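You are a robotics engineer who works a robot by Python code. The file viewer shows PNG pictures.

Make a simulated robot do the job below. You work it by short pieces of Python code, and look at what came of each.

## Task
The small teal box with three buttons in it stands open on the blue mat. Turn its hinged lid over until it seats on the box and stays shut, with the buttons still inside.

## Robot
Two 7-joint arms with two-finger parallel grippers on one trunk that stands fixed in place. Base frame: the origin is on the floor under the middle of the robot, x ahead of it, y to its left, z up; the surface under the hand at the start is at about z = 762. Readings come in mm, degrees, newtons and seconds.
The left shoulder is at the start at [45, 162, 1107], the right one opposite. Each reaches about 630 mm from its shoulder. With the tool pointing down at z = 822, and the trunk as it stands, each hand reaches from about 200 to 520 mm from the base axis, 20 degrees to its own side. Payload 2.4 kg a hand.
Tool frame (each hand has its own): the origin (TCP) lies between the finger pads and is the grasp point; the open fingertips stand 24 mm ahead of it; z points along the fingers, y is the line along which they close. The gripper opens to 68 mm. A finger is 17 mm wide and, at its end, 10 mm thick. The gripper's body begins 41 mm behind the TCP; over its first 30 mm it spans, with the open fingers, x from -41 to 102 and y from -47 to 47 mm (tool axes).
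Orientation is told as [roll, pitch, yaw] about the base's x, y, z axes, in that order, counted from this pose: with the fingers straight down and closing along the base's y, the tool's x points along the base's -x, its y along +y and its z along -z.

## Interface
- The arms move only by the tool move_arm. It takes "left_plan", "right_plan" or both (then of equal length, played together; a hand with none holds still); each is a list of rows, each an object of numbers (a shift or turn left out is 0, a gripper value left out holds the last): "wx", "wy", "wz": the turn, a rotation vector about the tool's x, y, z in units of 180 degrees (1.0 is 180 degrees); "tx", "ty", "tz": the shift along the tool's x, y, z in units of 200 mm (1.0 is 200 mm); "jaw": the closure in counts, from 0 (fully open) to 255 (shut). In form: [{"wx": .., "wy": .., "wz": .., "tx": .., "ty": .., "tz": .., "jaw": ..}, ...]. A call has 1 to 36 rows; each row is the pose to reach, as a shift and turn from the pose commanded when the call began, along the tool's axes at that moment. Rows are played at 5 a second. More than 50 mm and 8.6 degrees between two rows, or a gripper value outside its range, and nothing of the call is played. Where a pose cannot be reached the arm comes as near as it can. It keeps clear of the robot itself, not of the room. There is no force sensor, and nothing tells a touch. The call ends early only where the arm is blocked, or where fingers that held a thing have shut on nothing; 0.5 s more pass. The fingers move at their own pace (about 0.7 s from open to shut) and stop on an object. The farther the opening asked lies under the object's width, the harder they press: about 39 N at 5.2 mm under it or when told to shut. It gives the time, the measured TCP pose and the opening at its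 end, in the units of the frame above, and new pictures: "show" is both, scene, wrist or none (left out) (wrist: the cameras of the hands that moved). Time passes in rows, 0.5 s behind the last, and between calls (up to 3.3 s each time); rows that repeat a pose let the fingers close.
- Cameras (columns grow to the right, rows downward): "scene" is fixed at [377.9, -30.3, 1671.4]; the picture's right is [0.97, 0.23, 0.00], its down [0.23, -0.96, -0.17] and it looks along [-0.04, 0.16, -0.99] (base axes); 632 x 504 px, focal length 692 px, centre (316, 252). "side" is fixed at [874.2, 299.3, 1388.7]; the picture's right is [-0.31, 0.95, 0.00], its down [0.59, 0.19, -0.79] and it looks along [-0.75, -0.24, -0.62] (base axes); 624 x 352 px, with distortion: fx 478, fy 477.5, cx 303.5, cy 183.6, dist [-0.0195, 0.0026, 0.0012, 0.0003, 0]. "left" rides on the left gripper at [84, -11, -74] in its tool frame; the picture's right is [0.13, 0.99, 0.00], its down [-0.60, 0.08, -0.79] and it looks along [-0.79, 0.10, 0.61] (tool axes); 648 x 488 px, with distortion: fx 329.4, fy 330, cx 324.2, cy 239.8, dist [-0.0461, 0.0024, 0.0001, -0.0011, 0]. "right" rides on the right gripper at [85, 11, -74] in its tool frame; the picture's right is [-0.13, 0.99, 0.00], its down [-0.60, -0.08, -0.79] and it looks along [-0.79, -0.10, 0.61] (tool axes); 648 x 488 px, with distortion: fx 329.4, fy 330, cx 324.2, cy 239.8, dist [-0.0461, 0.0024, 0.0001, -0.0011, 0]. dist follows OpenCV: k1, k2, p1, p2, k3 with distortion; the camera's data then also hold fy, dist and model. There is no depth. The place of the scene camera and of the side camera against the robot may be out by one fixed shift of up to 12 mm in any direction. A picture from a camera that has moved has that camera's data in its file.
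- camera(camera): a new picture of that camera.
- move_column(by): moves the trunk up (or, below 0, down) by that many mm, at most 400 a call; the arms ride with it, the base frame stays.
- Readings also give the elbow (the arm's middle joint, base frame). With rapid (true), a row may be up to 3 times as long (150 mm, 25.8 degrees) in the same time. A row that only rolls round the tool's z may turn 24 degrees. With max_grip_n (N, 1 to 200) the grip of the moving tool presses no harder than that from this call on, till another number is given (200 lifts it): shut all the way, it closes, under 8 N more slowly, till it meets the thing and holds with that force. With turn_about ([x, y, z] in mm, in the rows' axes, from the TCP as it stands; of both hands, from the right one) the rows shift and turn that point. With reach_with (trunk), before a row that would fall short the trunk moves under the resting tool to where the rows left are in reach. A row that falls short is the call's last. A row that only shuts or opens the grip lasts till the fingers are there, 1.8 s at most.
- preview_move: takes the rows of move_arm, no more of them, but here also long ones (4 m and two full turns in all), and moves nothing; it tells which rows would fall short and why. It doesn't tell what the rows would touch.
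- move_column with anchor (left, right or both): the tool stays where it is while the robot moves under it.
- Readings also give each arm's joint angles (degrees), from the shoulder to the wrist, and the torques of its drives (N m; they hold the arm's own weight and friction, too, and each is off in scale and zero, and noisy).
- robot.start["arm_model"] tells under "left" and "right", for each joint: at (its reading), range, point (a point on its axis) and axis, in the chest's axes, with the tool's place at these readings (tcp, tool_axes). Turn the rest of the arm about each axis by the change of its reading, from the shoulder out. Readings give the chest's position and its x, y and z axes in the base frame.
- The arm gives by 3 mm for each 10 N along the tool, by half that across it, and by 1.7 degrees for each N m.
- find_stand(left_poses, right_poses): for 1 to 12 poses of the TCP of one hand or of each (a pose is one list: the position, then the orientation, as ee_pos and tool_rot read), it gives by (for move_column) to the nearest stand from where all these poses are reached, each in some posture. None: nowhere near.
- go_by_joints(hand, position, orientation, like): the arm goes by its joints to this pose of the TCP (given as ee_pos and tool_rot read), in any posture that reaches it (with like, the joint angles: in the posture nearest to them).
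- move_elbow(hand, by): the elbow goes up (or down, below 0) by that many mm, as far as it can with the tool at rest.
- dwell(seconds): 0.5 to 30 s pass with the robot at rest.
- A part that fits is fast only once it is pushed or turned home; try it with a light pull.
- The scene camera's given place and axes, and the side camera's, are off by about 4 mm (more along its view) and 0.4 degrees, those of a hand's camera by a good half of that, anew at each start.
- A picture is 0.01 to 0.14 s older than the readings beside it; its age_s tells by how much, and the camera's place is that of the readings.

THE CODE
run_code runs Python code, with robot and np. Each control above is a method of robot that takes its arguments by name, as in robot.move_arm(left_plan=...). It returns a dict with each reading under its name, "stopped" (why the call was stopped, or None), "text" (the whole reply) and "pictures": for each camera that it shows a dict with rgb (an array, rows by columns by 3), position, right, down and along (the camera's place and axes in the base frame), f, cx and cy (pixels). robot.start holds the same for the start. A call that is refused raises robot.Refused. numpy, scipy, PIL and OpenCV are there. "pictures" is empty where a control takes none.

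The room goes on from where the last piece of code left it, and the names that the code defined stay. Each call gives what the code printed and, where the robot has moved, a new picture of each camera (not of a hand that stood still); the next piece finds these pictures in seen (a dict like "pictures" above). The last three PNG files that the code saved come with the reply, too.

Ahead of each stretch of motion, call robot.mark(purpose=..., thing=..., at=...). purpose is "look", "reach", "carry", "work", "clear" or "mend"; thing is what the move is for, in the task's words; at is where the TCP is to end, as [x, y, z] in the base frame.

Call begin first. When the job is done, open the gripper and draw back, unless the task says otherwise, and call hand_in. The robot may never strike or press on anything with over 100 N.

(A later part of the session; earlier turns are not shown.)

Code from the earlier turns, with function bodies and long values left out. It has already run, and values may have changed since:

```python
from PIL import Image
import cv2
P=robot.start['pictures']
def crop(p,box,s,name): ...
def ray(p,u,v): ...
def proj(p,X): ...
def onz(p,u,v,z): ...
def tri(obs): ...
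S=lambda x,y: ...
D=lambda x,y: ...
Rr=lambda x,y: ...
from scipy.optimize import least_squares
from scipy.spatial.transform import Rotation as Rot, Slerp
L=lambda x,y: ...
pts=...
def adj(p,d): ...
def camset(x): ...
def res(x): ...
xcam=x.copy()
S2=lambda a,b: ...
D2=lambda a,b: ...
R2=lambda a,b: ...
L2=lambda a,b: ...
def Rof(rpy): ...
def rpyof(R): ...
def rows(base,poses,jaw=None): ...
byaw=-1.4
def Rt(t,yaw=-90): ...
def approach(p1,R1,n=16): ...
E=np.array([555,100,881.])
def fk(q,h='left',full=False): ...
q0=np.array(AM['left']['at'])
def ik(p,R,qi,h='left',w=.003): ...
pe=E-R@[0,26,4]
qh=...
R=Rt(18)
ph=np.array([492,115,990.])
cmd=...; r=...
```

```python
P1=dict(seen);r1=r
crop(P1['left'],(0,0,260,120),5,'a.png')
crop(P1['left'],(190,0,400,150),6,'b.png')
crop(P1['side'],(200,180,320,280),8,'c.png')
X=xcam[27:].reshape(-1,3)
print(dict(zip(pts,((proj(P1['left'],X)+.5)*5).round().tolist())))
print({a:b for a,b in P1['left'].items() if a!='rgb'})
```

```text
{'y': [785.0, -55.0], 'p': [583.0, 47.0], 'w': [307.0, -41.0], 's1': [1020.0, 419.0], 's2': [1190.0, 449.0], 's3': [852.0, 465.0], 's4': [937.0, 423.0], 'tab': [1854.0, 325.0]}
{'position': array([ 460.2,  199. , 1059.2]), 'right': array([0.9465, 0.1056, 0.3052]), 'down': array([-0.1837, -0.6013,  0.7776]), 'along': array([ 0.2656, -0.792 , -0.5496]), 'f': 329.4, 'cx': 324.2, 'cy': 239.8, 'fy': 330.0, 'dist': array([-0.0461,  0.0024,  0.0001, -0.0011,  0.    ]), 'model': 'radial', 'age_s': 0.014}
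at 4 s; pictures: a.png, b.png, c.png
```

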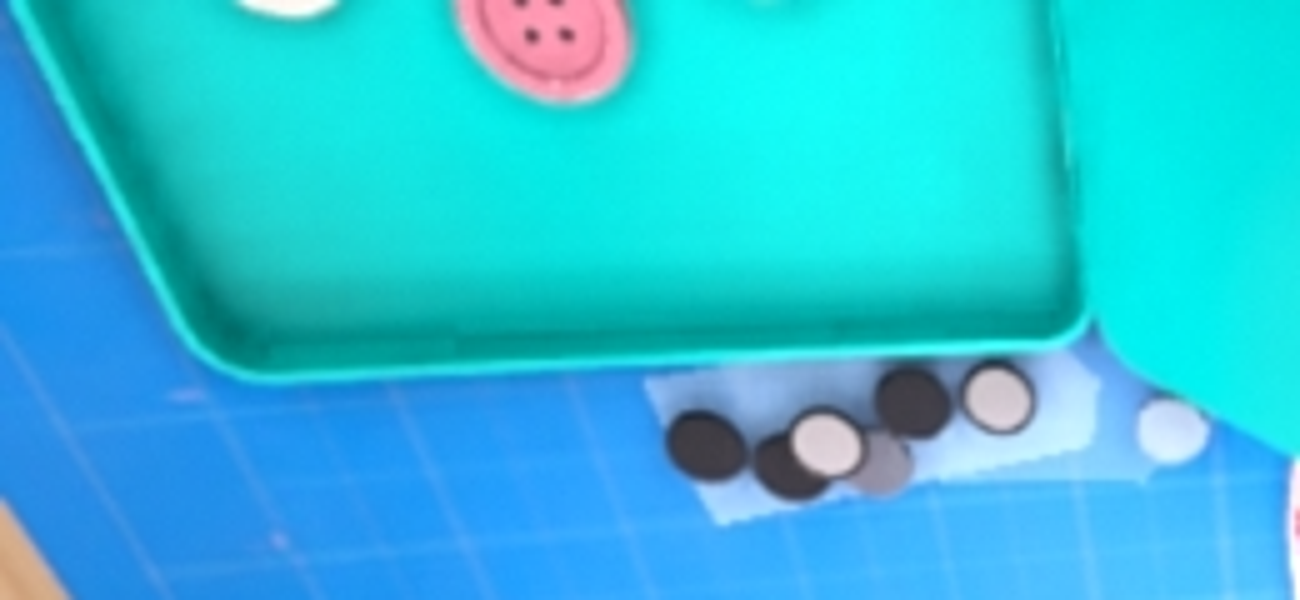

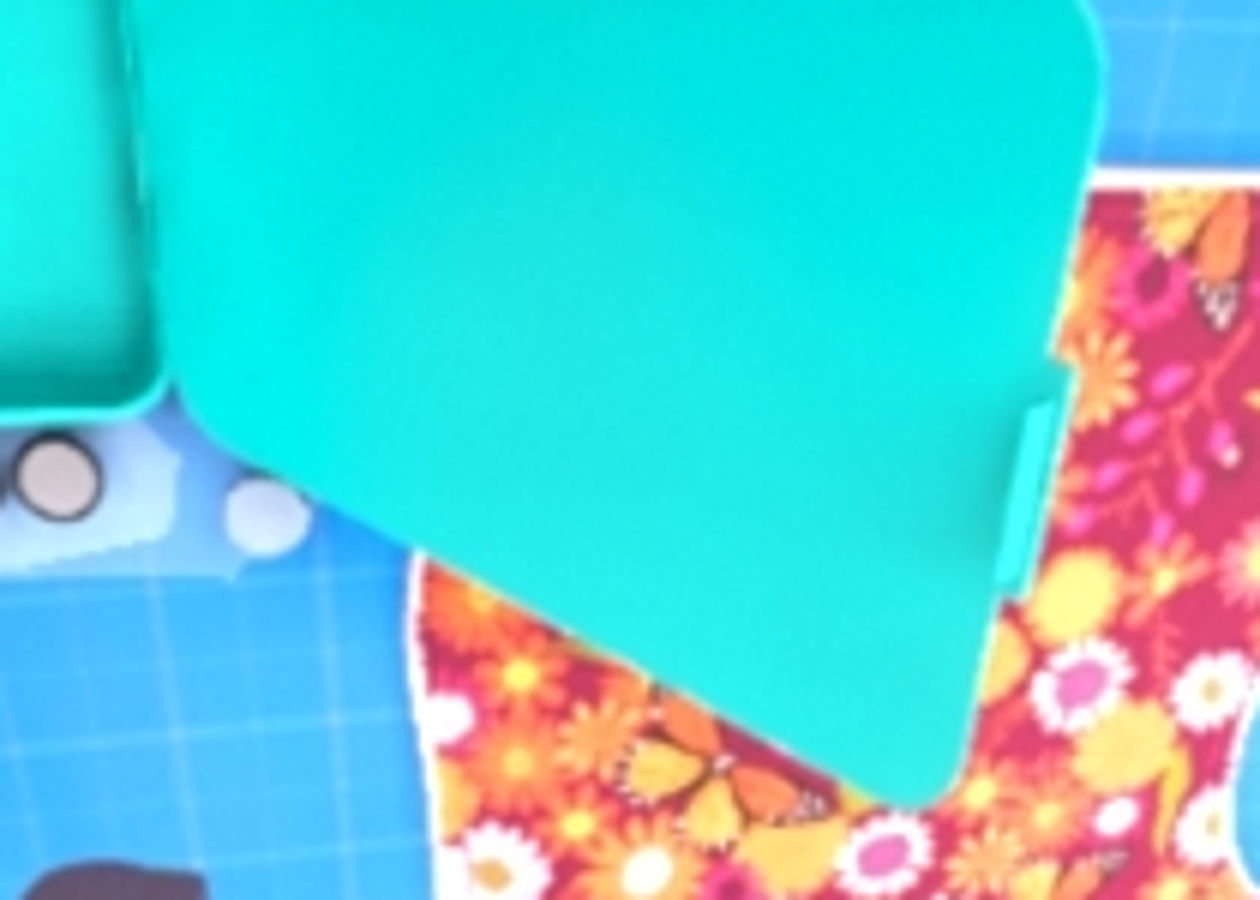

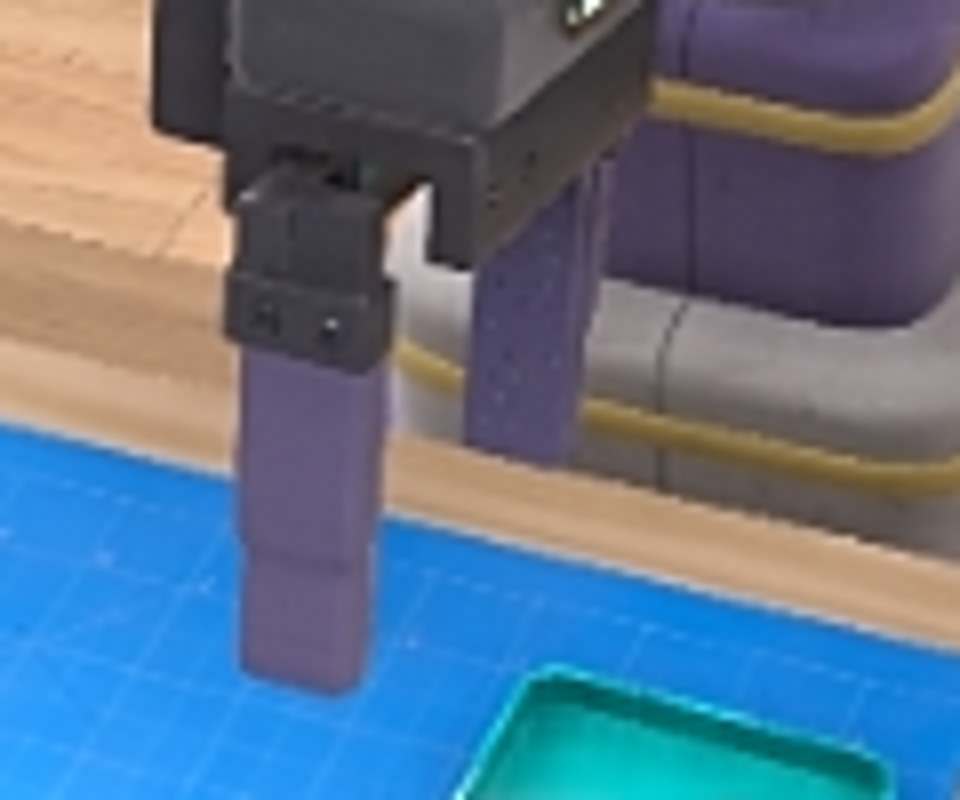

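```python
A=lambda x,y:(None,x/5-.5,y/5-.5);B=lambda x,y:(None,190+x/6-.5,y/6-.5)
pts2={k:list(v) for k,v in pts.items()}
for k,o in dict(p=A(544,17),s1=A(998,397),s2=A(1171,430),s3=A(827,442),s4=A(913,402),tab=B(1072,368)).items():pts2[k].append(('l1',o))
Rs=Rof(robot.start['left_tool_rot']);R1=Rof(r1['left_tool_rot']);p1=np.array(r1['left_ee_pos'])
def adjt(p,Rt_,d): return adj(p,np.concatenate([Rt_@d[:3],Rt_@d[3:]]))
def camset2(x):
    C=camset(x);C['left']=adjt(P['left'],Rs,x[18:24]);C['l1']=adj(adjt(P1['left'],R1,x[18:24]),x[27:33]);return C
def res2(x):
    C=camset2(x);r=[]
    for i in range(4):
        s=1 if i<2 else .55
        r+=list(x[6*i:6*i+3]/(3*s))+list(x[6*i+3:6*i+6]/(.35*s))
    r+=list(x[24:27]/6)+list(x[27:30]/.7)+list(x[30:33]/.2)
    for j,(k,ob) in enumerate(pts2.items()):
        X=x[33+3*j:36+3*j]
        for c,(p,u,v) in ob: r+=list((proj(C[c],X)[0]-[u,v])/(.3 if k!='tab' else 1))
    r.append((x[33+3*4+2]-767)/3)
    r+=list((proj(C['side'],p1+R1@[0,43,24])[0]-[200+298/8-.5,180+688/8-.5])/1)
    return np.array(r)
sol=least_squares(res2,np.concatenate([xcam[:27],np.zeros(6),xcam[27:]]));x=sol.x;xc2=x.copy()
print(sol.cost,sol.fun[-2:],x[:24].reshape(4,6).round(2),x[24:33].round(1));print(dict(zip(pts,x[33:].reshape(-1,3).round(1).tolist())))
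C=camset2(x);A2=lambda a,b:(C['l1'],)+A(a,b)[1:];B2=lambda a,b:(C['l1'],)+B(a,b)[1:]
print('rim near-left',tri([S2(158,100),D2(972,205)]))
print('rim near-right',tri([S2(78,398),D2(620,107),A2(212,368)]))
print('rim far-right',tri([S2(545,516),D2(370,570),R2(190,460),L2(175,305),A2(1078,335)]))
print('rim far-left',tri([S2(613,212),D2(760,700),R2(505,435),L2(508,342)]))
print('lid right',tri([S2(935,562),D2(103,538),L2(110,812),B2(932,805)]))
print('lid left',tri([S2(1003,218),D2(560,697),R2(545,915),B2(1098,35)]))
print('lid base right',tri([S2(565,525),R2(192,482),L2(163,325),B2(192,418)]))
print('lid base left',tri([S2(628,215),R2(503,455),L2(498,360)]))
print('fingertips in left',proj(C['l1'],np.array([p1+R1@[a,b,24] for a in(8.5,-8.5) for b in(34,-34)])))
```

```text
15.35695452959171 [0.14599509 0.09850016] [[ 0.03  0.04 -1.22 -0.02  0.09 -0.25]
 [-1.66 -0.13  0.25  0.02  0.35  0.01]
 [ 0.38  0.22  1.15  0.13 -0.04 -0.13]
 [-0.38  1.67  1.1  -0.09 -0.17 -0.27]] [-6.5 -0.4 -3.9  0.2 -0.2 -0.3 -0.1 -0.1 -0. ]
{'y': [440.5, 119.3, 768.5], 'p': [410.8, 107.5, 769.2], 'w': [381.3, 119.2, 769.7], 's1': [461.0, 48.6, 767.6], 's2': [489.5, 40.2, 766.6], 's3': [432.2, 43.6, 769.5], 's4': [447.1, 48.3, 766.7], 'tab': [556.3, 113.4, 882.3]}
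rim near-left (array([356.1, 146.1, 777.7]), [0.0, 0.0])
rim near-right (array([352.6,  65.9, 776.2]), [0.8, 0.3, 0.5])
rim far-right (array([476.5,  63. , 775.8]), [0.4, 1.3, 0.8, 1.1, 1.3])
rim far-left (array([478.7, 144.5, 774.6]), [0.5, 0.8, 0.9, 0.6])
lid right (array([551.8,  62. , 880.5]), [0.8, 0.4, 0.5, 0.6])
lid left (array([553.9, 141.6, 879.2]), [1.1, 0.8, 0.1, 0.7])
lid base right (array([480.6,  61.6, 780.4]), [1.2, 0.7, 0.6, 0.9])
lid base left (array([481. , 143.2, 780.6]), [0.4, 0.5, 0.9])
fingertips in left [[409.84363978 159.93591979]
 [223.98697941 140.08294564]
 [396.18220765 192.21507235]
 [228.46447001 176.19338447]]
at 4 s; pictures: none, as the robot has not moved
```

```python
H=np.array([479.5,103.5,777.]);ex=Rot.from_euler('z',byaw,degrees=True).apply([1,0,0]);ez=np.array([0,0,1.])
rad=lambda f:-np.cos(np.radians(f))*ex+np.sin(np.radians(f))*ez
nrm=lambda f:np.sin(np.radians(f))*ex+np.cos(np.radians(f))*ez
def edgepose(f,t,ze,gap=0):
    R=Rt(t);return (H+129.5*rad(f)+1.5*nrm(f)-R@[0,34-gap,ze],R)
pe,R=edgepose(125.7,18,3,8);c=pe-60*R[:,2]
ps=[((1-s)**2*cmd[0]+2*s*(1-s)*c+s*s*pe,R) for s in(.12,.32,.53,.72,.87,.97)]
ps+=[edgepose(125.7,18,3,5),edgepose(125.7,18,3,1)]
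for f in (124,121.5,118.5,115,111.5,108,105,103):
    u=(125.7-f)/22.7;ps.append(edgepose(f,18-6*u,3+5*u))
pl=rows(cmd,ps);t=robot.preview_move(left_plan=pl)['text'];print(t)
if 'would fall short' not in t:
    robot.mark(purpose='work',thing='hinged lid of the teal box',at=ps[-1][0].tolist())
    r=robot.move_arm(left_plan=pl);print(r['text']);cmd=ps[-1];print(cmd[0],rpyof(cmd[1]))
```

```text
every row is in reach
time_s: 7.8
left_ee_pos: [475.4, 104.4, 902.6]
left_tool_rot: [11.9, 0.0, -91.4]
left_opening: 68.1
left_joint angles: [96.3, 27.3, -100.4, 75.8, 83.6, -72.1, -40.9]
left_joint torques: [9.22, -0.25, 4.68, -0.45, 0.0, 0.03, -0.05]
left_elbow: [269.9, 251.0, 1104.4]
right_ee_pos: [323.4, -49.0, 1118.4]
right_tool_rot: [-0.2, 0.1, 0.2]
right_opening: 67.9
right_joint angles: [113.1, 24.5, -68.8, 97.1, 110.9, -115.2, 80.2]
right_joint torques: [7.23, 0.12, 3.84, -0.53, 0.01, 0.03, 0.02]
right_elbow: [260.7, -237.2, 1182.7]
left joints allow a turn about the tool's z of: [130.0, -210.0]
trunk travel left (down, up): [-321.0, 528.0]
chest position: [30.8, 0.8, 1107.4]
chest axes: [[0.9943, 0.0, -0.1069], [0.0, 1.0, -0.0003], [0.1069, 0.0003, 0.9943]]
[475.17369651 103.60573258 903.59968013] [ 12.    0.  -91.4]
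at 8 s; pictures: scene, left, side
```

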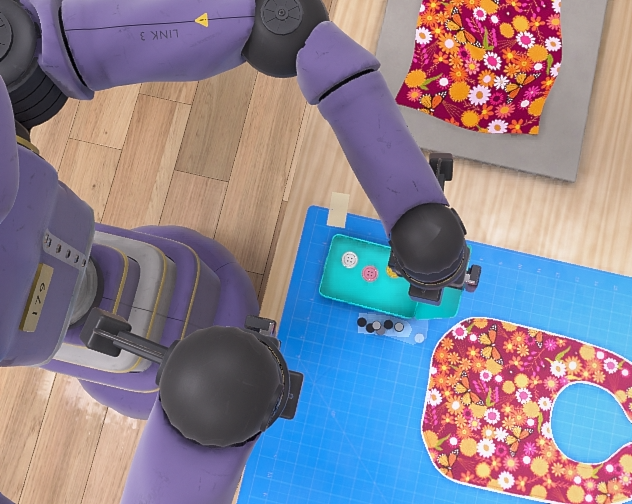

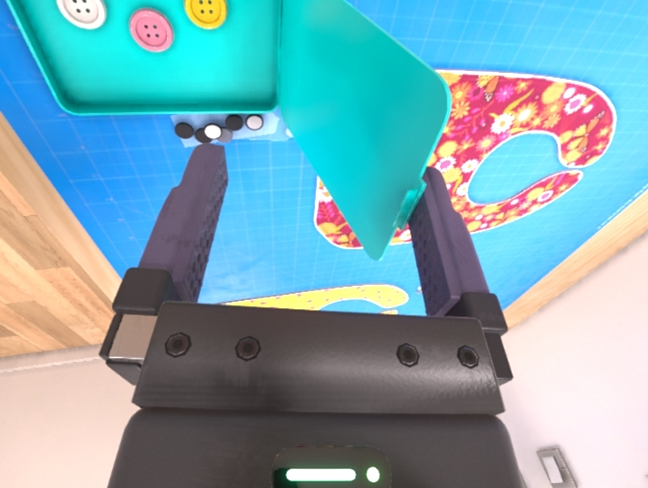

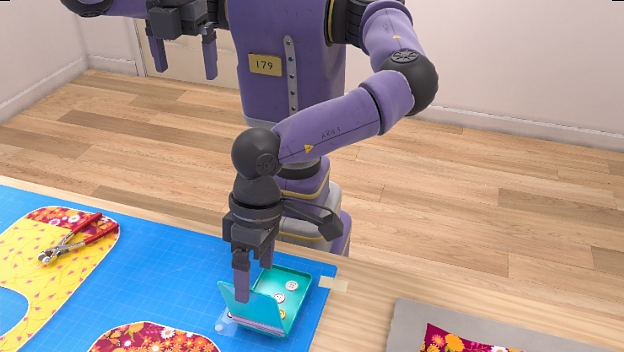

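```python
P2=dict(seen);r2=r
crop(P2['scene'],(305,215,525,355),5,'a.png')
crop(P2['side'],(190,250,330,352),8,'b.png')
crop(P2['left'],(0,0,480,280),3,'c.png')
def cl(p,r): return adjt(p,Rof(r['left_tool_rot']),xc2[18:24])
c2=cl(P2['left'],r2)
print(dict(zip(pts,((proj(c2,xc2[33:].reshape(-1,3))+.5)*3).round().tolist())),(proj(c2,np.array([[352.6,65.9,776.2],[476.5,63,775.8]]))+.5)*3)
```

```text
{'y': [627.0, 29.0], 'p': [465.0, 101.0], 'w': [258.0, 27.0], 's1': [765.0, 371.0], 's2': [884.0, 395.0], 's3': [641.0, 399.0], 's4': [704.0, 372.0], 'tab': [1518.0, 437.0]} [[208.50088954 342.47205207]
 [835.88900816 334.08934884]]
at 8 s; pictures: a.png, b.png, c.png
```

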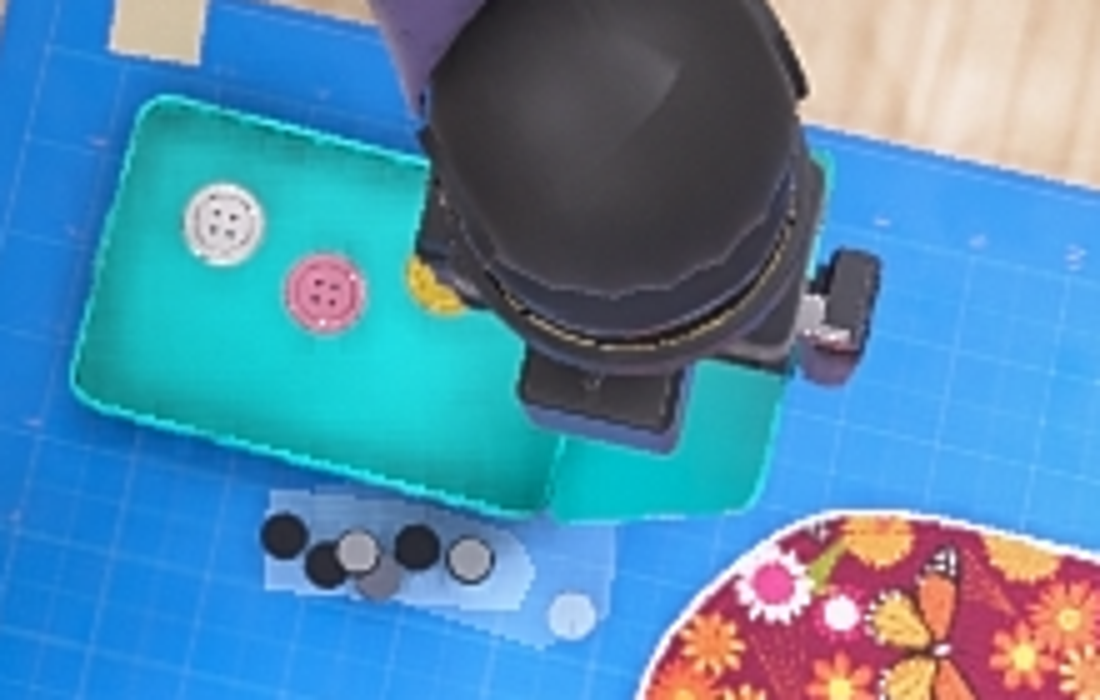

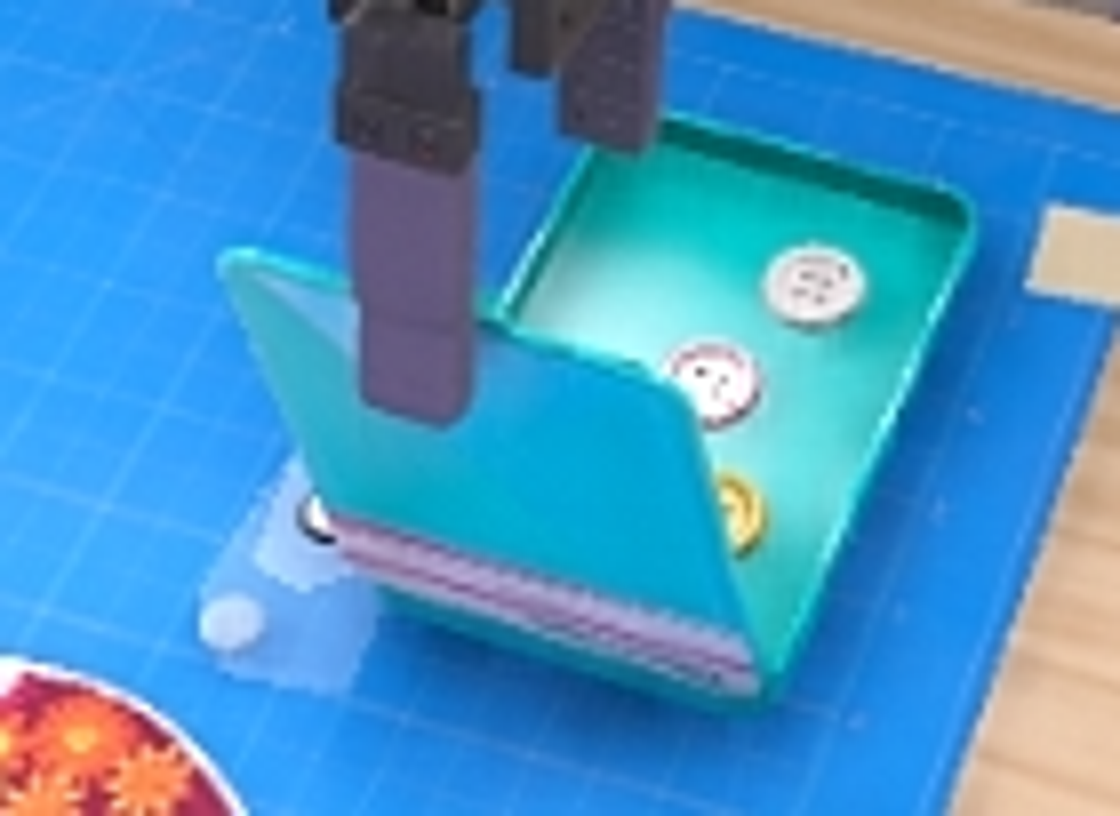

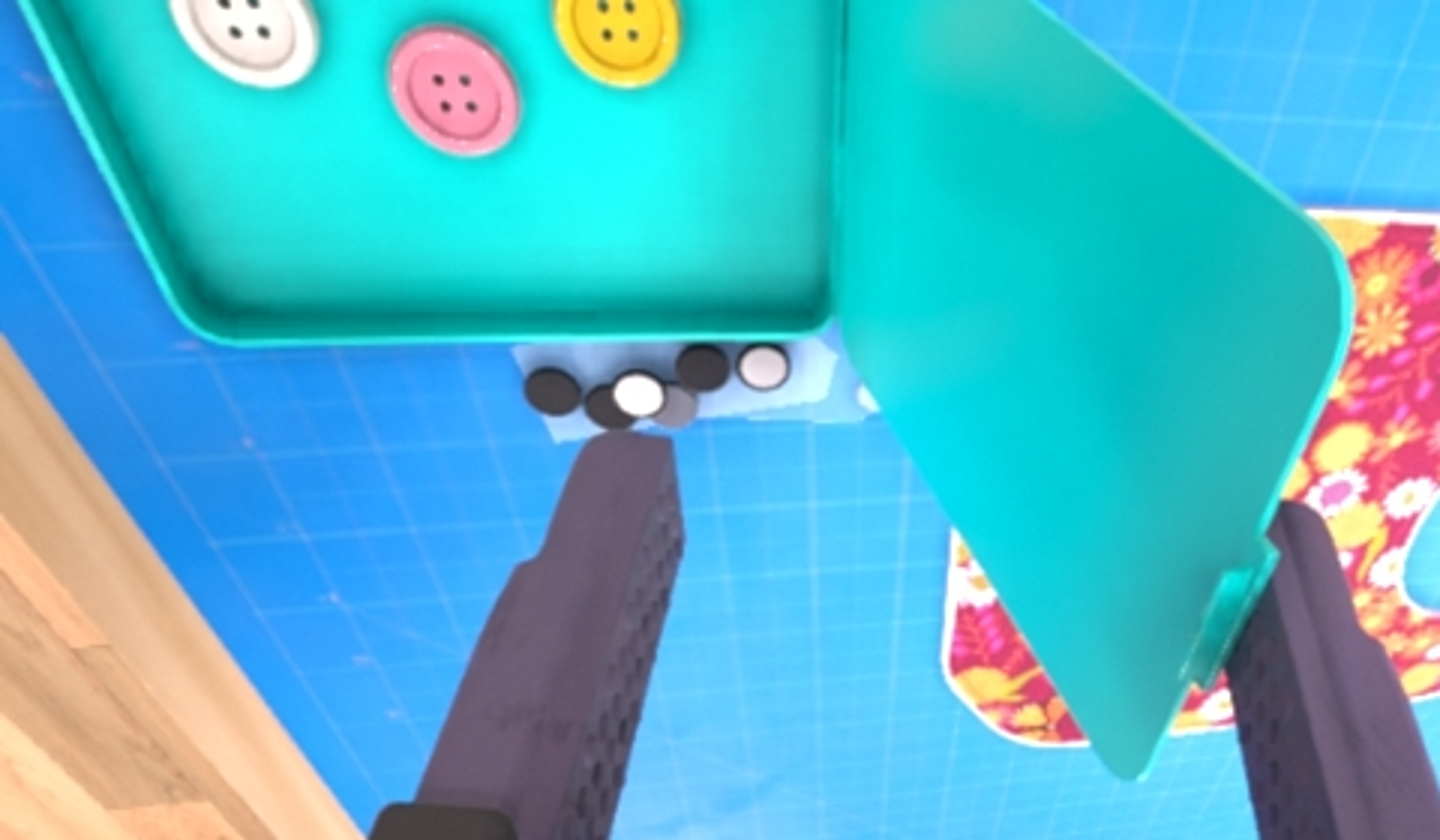

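```python
H=np.array([478.5,103.7,777.])
def tippose(f,t,rr,off=2):
    R=Rt(t);return (H+rr*rad(f)+off*nrm(f)-R@[0,34,24],R)
ps=[]
for f in(101,97.5,93.5,89,84.5,80):
    u=(103-f)/23;ps.append(edgepose(f,12-2*u,8+3.5*u))
for f in(75,70,65,60,55,50,45,40,35,30,25,20,15.5,11.5,8.5,6.5):
    u=(80-f)/73.5;ps.append(tippose(f,10*(1-u),117+3*u))
pl=rows(cmd,ps);t=robot.preview_move(left_plan=pl)['text'];print(t)
if 'would fall short' not in t:
    robot.mark(purpose='work',thing='hinged lid of the teal box',at=ps[-1][0].tolist())
    r=robot.move_arm(left_plan=pl,show='both');print(r['text']);cmd=ps[-1];print(cmd[0],rpyof(cmd[1]))
    P3=r['pictures'];r3=r;print(P3.keys())
    crop(P3['left'],(250,0,648,300),3,'c.png')
    if 'side' in P3:crop(P3['side'],(200,230,340,352),8,'b.png')
```

```text
every row is in reach
time_s: 13.1
left_ee_pos: [325.5, 107.7, 815.8]
left_tool_rot: [-0.1, -0.2, -91.2]
left_opening: 68.1
left_joint angles: [87.9, 39.8, -110.4, 110.1, 74.5, -68.4, -16.8]
left_joint torques: [7.23, -0.04, 4.07, 0.82, 0.05, -0.06, 0.0]
left_elbow: [242.7, 295.1, 1070.8]
right_ee_pos: [323.5, -48.8, 1118.3]
right_tool_rot: [-0.2, 0.1, 0.2]
right_opening: 67.9
right_joint angles: [113.2, 24.4, -68.8, 96.8, 110.8, -115.2, 80.0]
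right_joint torques: [7.26, 0.15, 3.83, -0.53, 0.01, 0.01, 0.03]
right_elbow: [260.7, -237.2, 1182.7]
left joints allow a turn about the tool's z of: [150.0, -200.0]
trunk travel left (down, up): [-321.0, 528.0]
chest position: [30.4, 1.1, 1106.9]
chest axes: [[0.9943, -0.0001, -0.1068], [0.0, 1.0, -0.0005], [0.1068, 0.0005, 0.9943]]
[325.54345647 107.43817741 816.57152936] [  0.    0.  -91.4]
dict_keys(['scene', 'left'])
at 13 s; pictures: scene, left, side, c.png
```

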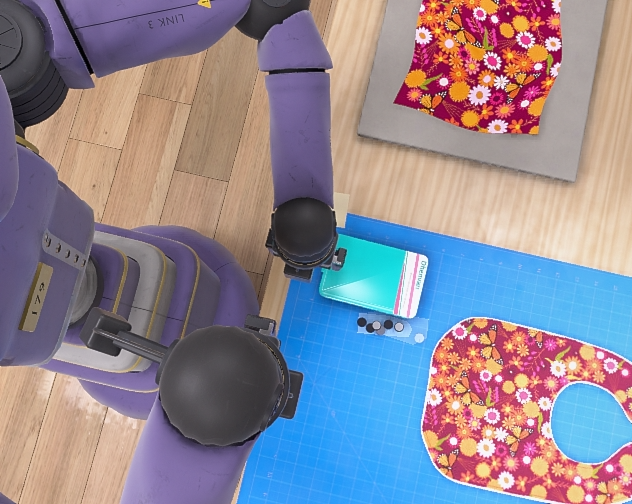

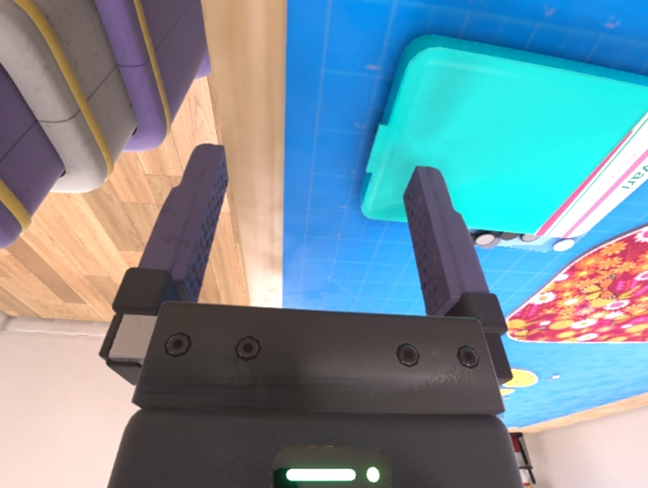

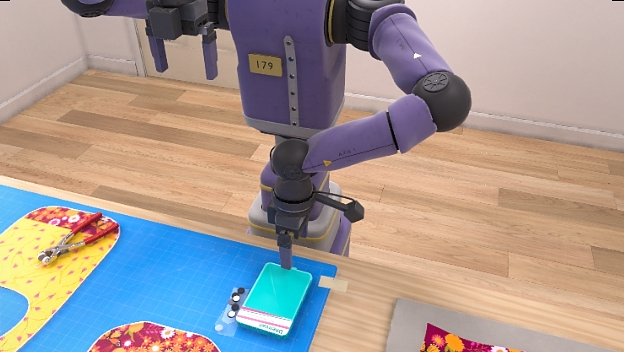

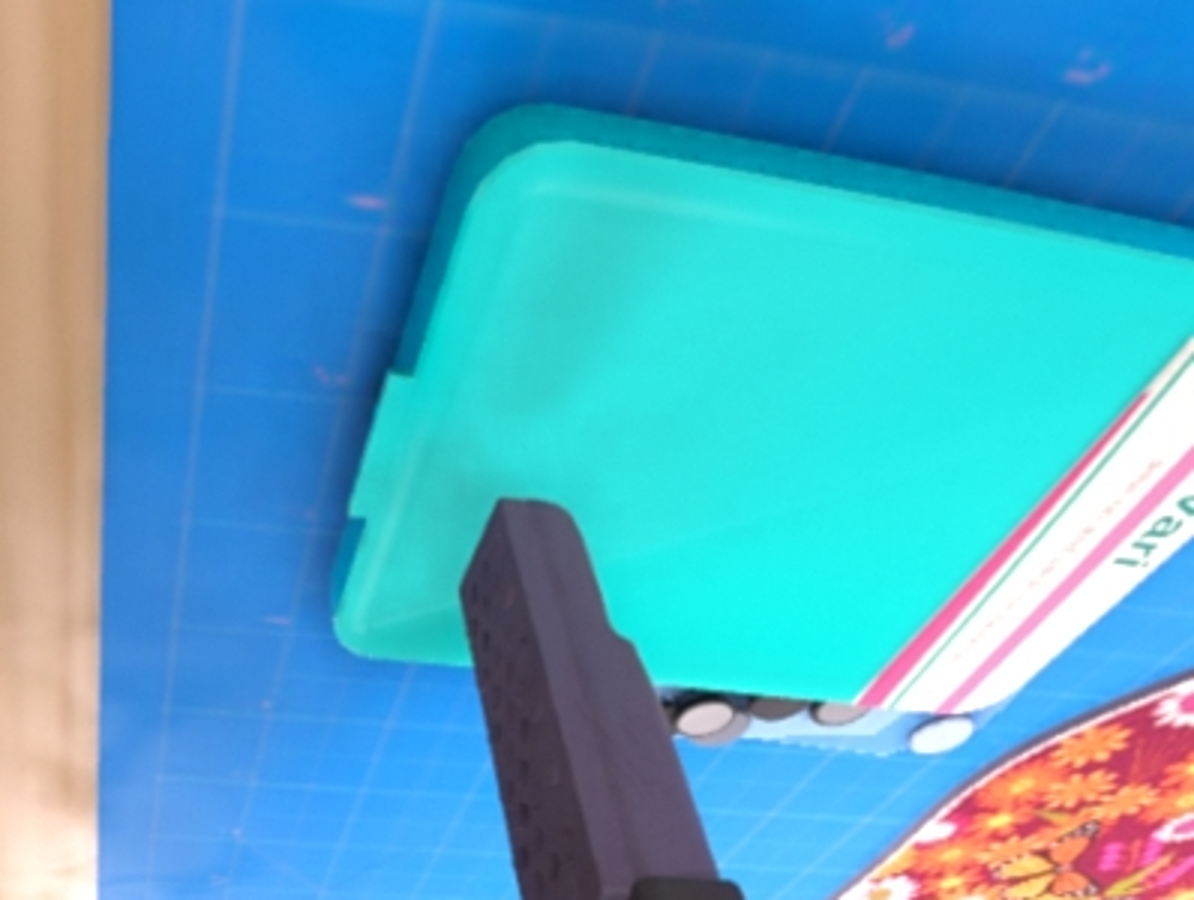

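```python
P3=dict(seen)
crop(P3['side'],(200,230,340,352),8,'b.png')
crop(P3['scene'],(305,215,525,355),5,'a.png')
pr=robot.camera(camera='right')['pictures']['right'];P3['right']=pr
crop(pr,(385,0,525,120),7,'c.png')
c3=cl(P3['left'],r3);W=lambda x,y:(c3,250+x/3-.5,y/3-.5)
for z in(776,778,780,782,784):print(z,[onz(*W(*a),z).round(1)[:2] for a in((388,373),(349,517),(508,155),(345,645),(900,195),(750,694))])
```

```text
776 [array([345.7, 120.9]), array([345.8,  96.4]), array([352.2, 149.1]), array([351.2,  68.2]), array([398.1, 151.1]), array([428.6,  63.7])]
778 [array([345.2, 122.2]), array([345.3,  98.1]), array([351.6, 149.8]), array([350.6,  70.4]), array([396.7, 151.9]), array([426.6,  66. ])]
780 [array([344.7, 123.4]), array([344.8,  99.8]), array([351. , 150.6]), array([349.9,  72.6]), array([395.2, 152.6]), array([424.6,  68.3])]
782 [array([344.1, 124.7]), array([344.2, 101.5]), array([350.3, 151.4]), array([349.3,  74.8]), array([393.8, 153.3]), array([422.6,  70.5])]
784 [array([343.6, 125.9]), array([343.7, 103.2]), array([349.7, 152.1]), array([348.7,  77. ]), array([392.3, 154. ]), array([420.6,  72.8])]
at 13 s; pictures: b.png, a.png, c.png
```

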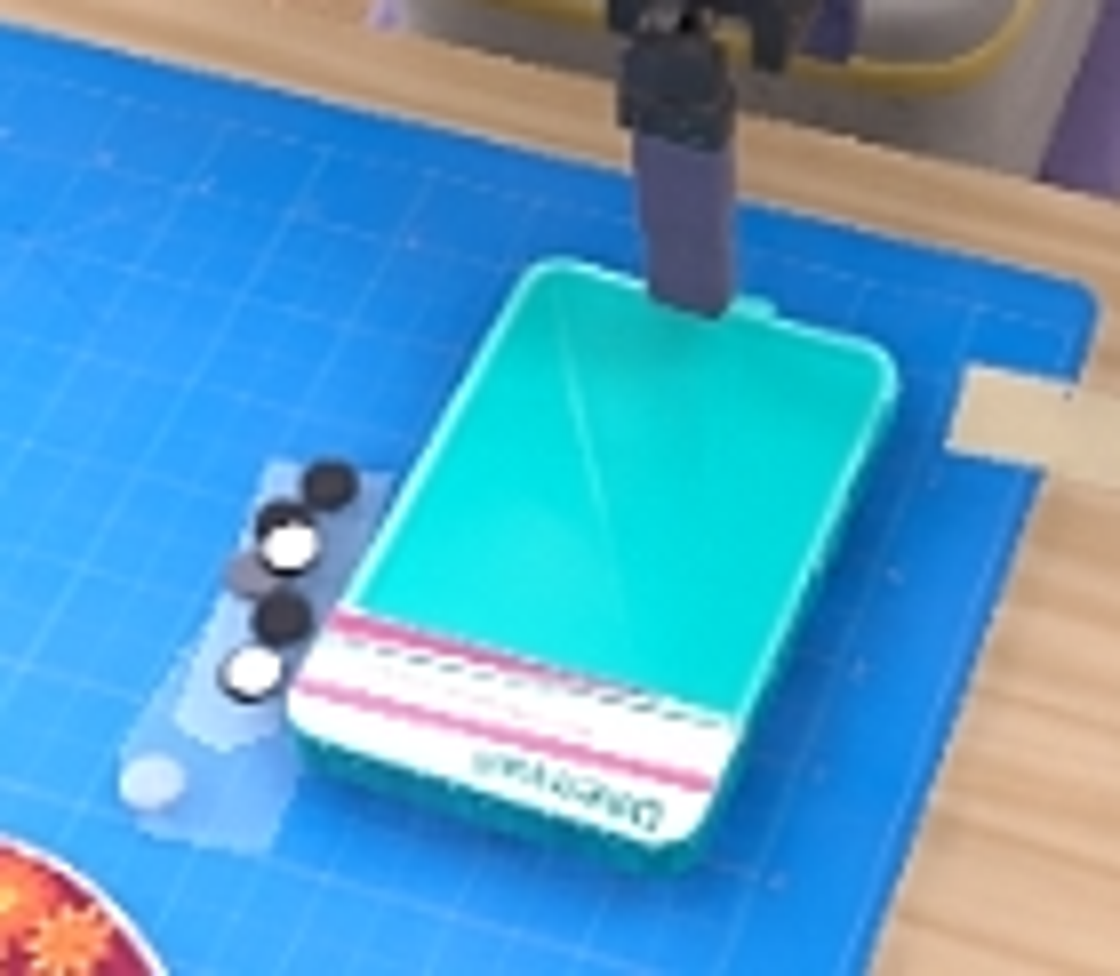

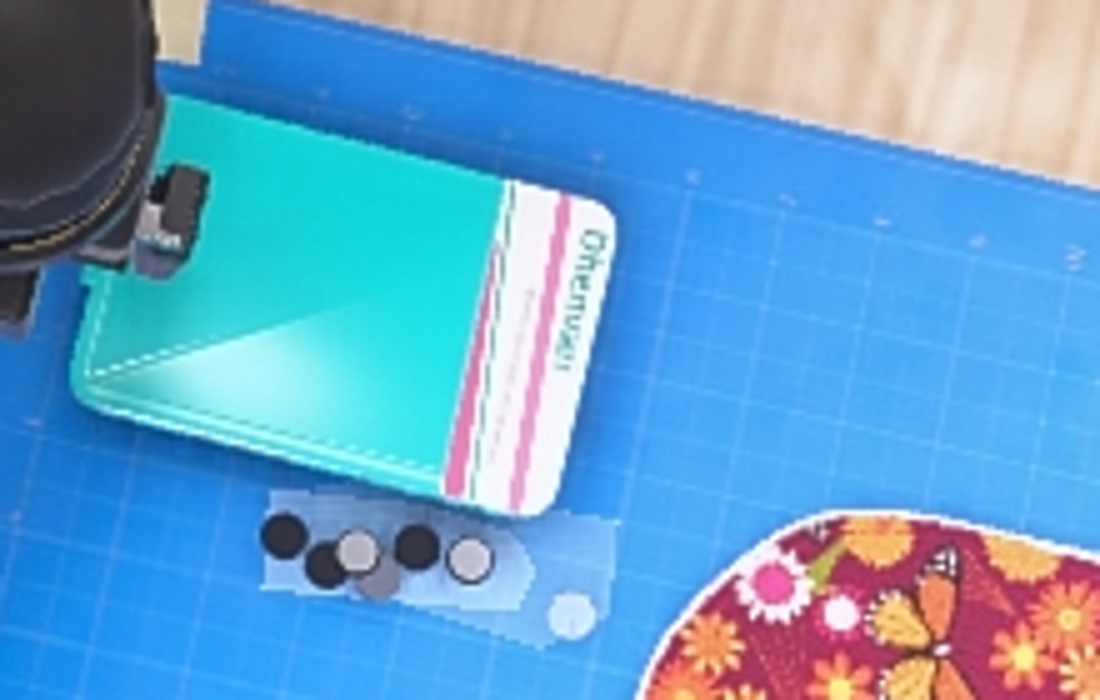

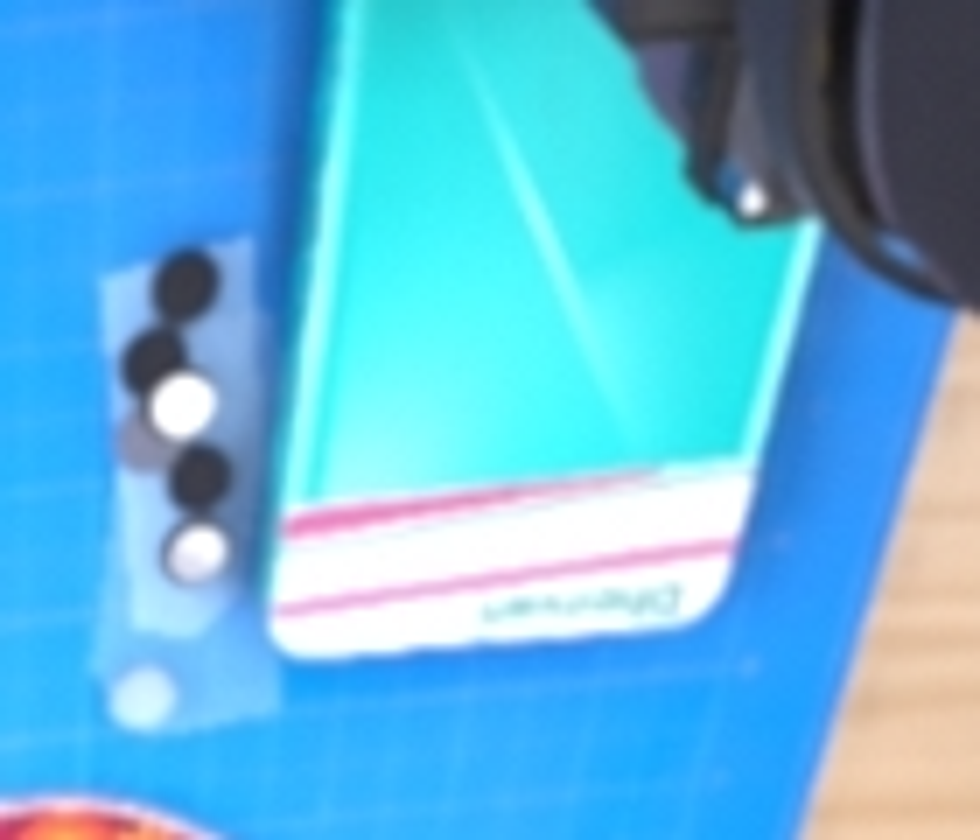

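```python
R=cmd[1]
ps=[(np.array(p,float),R) for p in([323.5,107.6,812],[322,107.8,807.5],[321.5,108,804],[321.5,108,801],[321.5,108,798.5],[321.5,108,797])]
robot.mark(purpose='work',thing='hinged lid of the teal box',at=ps[-1][0].tolist())
r=robot.move_arm(left_plan=rows(cmd,ps),show='wrist');print(r['text']);cmd=ps[-1]
P4=r['pictures'];r4=r
crop(P4['left'],(250,0,648,300),3,'c.png')
```

```text
time_s: 14.5
left_ee_pos: [322.2, 107.5, 798.7]
left_tool_rot: [0.1, -0.2, -91.2]
left_opening: 67.8
left_joint angles: [85.3, 39.2, -111.3, 108.9, 71.7, -66.6, -16.2]
left_joint torques: [5.96, -0.11, 3.24, 0.07, -0.05, 0.06, -0.05]
left_elbow: [240.3, 294.4, 1059.8]
right_ee_pos: [323.1, -48.9, 1118.5]
right_tool_rot: [-0.2, 0.1, 0.2]
right_opening: 67.9
right_joint angles: [113.2, 24.4, -68.8, 96.8, 110.8, -115.2, 80.0]
right_joint torques: [6.86, -0.1, 3.72, -0.74, -0.05, 0.04, -0.01]
right_elbow: [260.7, -237.2, 1182.7]
left joints allow a turn about the tool's z of: [160.0, -200.0]
trunk travel left (down, up): [-321.0, 528.0]
chest position: [29.6, 1.2, 1108.5]
chest axes: [[0.9944, 0.0, -0.1061], [0.0, 1.0, -0.0005], [0.1061, 0.0005, 0.9944]]
at 15 s; pictures: scene, left, side, c.png
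```

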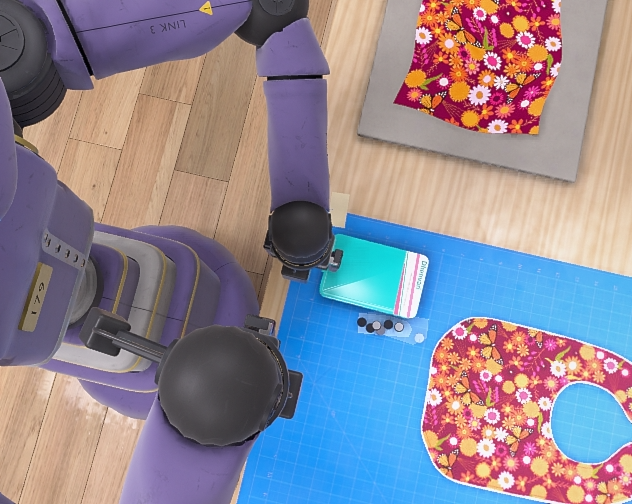

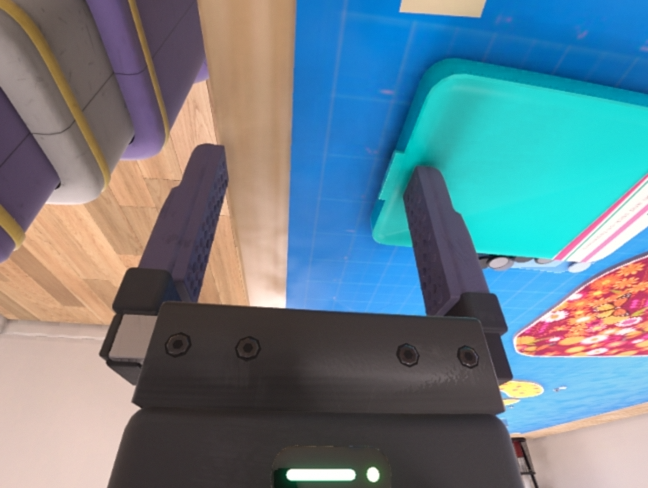

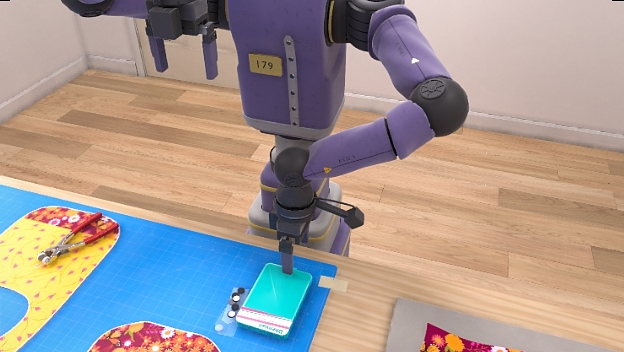

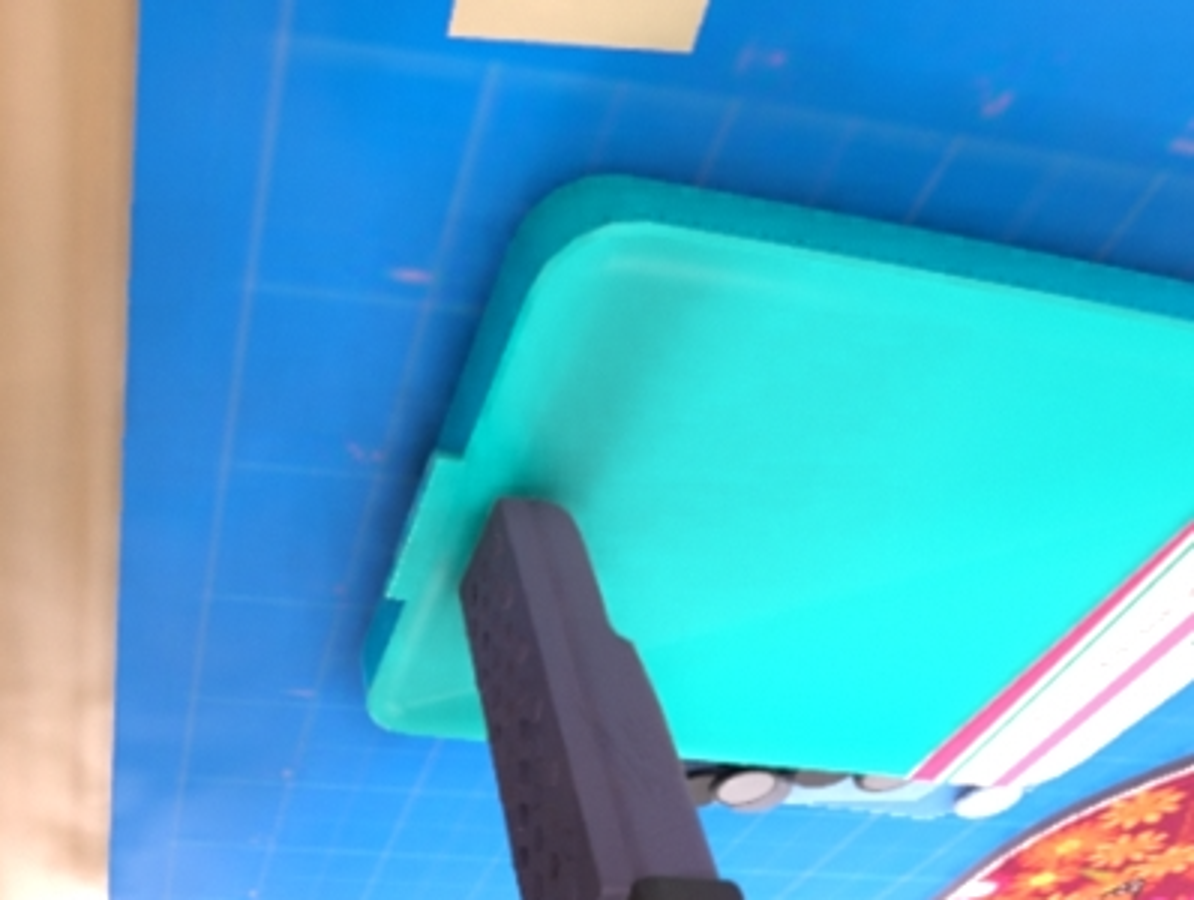

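```python
P4=dict(seen)
ims=[cv2.resize(np.asarray(p['side']['rgb'])[252:345,228:325],None,fx=6,fy=6,interpolation=cv2.INTER_CUBIC) for p in(P2,P3,P4)]
Image.fromarray(np.hstack(ims)).save('a.png')
def enh(a):
    g=a[...,1].astype(float);g=np.clip((g-110)/(245-110),0,1)*255
    return cv2.resize(g.astype(np.uint8),None,fx=5,fy=5,interpolation=cv2.INTER_CUBIC)
Image.fromarray(np.vstack([enh(np.asarray(P3['left']['rgb'])[25:145,365:648]),enh(np.asarray(P4['left']['rgb'])[50:170,365:648])])).save('b.png')
c4=cl(P4['left'],r4);W4=lambda x,y:(c4,250+x/3-.5,y/3-.5)
for z in(774,775,776):print(z,[onz(*W4(*a),z).round(1)[:2] for a in((436,452),(386,598),(582,238),(378,720),(900,266),(800,769))])
for z in(774,775,776):print(z,[onz(*W(*a),z).round(1)[:2] for a in((388,373),(349,517),(508,155),(345,645),(900,195),(750,694))])
# wall height along the left side
for nm,p,c in(('before',P3,c3),('pressed',P4,c4)):
    g=cv2.GaussianBlur(np.asarray(p['left']['rgb'])[...,1].astype(float),(0,0),.8);o=[]
    for u in range(470,646,25):
        d=np.gradient(g[:,u])[25:130];from scipy.signal import find_peaks
        k,_=find_peaks(d,distance=6);k=sorted(k[np.argsort(-d[k])[:2]])
        v=[25+i+.5*(d[i-1]-d[i+1])/(d[i-1]-2*d[i]+d[i+1]) for i in k]
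        b=onz(c,u,v[0],763.5);t=onz(c,u,v[1],775);o.append((b[:2].round(1).tolist(),t[:2].round(1).tolist()))
    print(nm,o)
```

```text
774 [array([347.4, 120.4]), array([347.4,  94.9]), array([354.8, 148.1]), array([353. ,  66.9]), array([389.5, 149.8]), array([432.4,  60.9])]
775 [array([347.1, 121.1]), array([347.1,  95.9]), array([354.4, 148.5]), array([352.6,  68.1]), array([388.7, 150.2]), array([431.2,  62.2])]
776 [array([346.7, 121.8]), array([346.7,  96.9]), array([354., 149.]), array([352.2,  69.4]), array([387.9, 150.7]), array([430. ,  63.6])]
774 [array([346.2, 119.6]), array([346.3,  94.7]), array([352.9, 148.3]), array([351.8,  66. ]), array([399.6, 150.4]), array([430.6,  61.4])]
775 [array([346. , 120.3]), array([346.1,  95.5]), array([352.6, 148.7]), array([351.5,  67.1]), array([398.8, 150.8]), array([429.6,  62.6])]
776 [array([345.7, 120.9]), array([345.8,  96.4]), array([352.2, 149.1]), array([351.2,  68.2]), array([398.1, 151.1]), array([428.6,  63.7])]
before [([373.2, 150.2], [369.5, 150.8]), ([382.9, 150.1], [378.6, 150.6]), ([392.9, 149.9], [387.9, 150.4]), ([403.3, 149.6], [397.5, 150.2]), ([413.9, 149.4], [407.4, 150.0]), ([425.1, 149.1], [417.8, 149.8]), ([436.5, 148.9], [428.5, 149.5]), ([448.5, 148.7], [439.6, 149.3])]
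pressed [([365.5, 150.4], [361.8, 150.9]), ([374.4, 150.2], [370.0, 150.7]), ([383.5, 149.9], [378.4, 150.5]), ([392.9, 149.7], [387.1, 150.3]), ([402.7, 149.5], [396.2, 150.0]), ([412.8, 149.2], [405.5, 149.9]), ([423.3, 149.0], [415.2, 149.6]), ([434.4, 148.7], [425.4, 149.4])]
at 15 s; pictures: a.png, b.png
```

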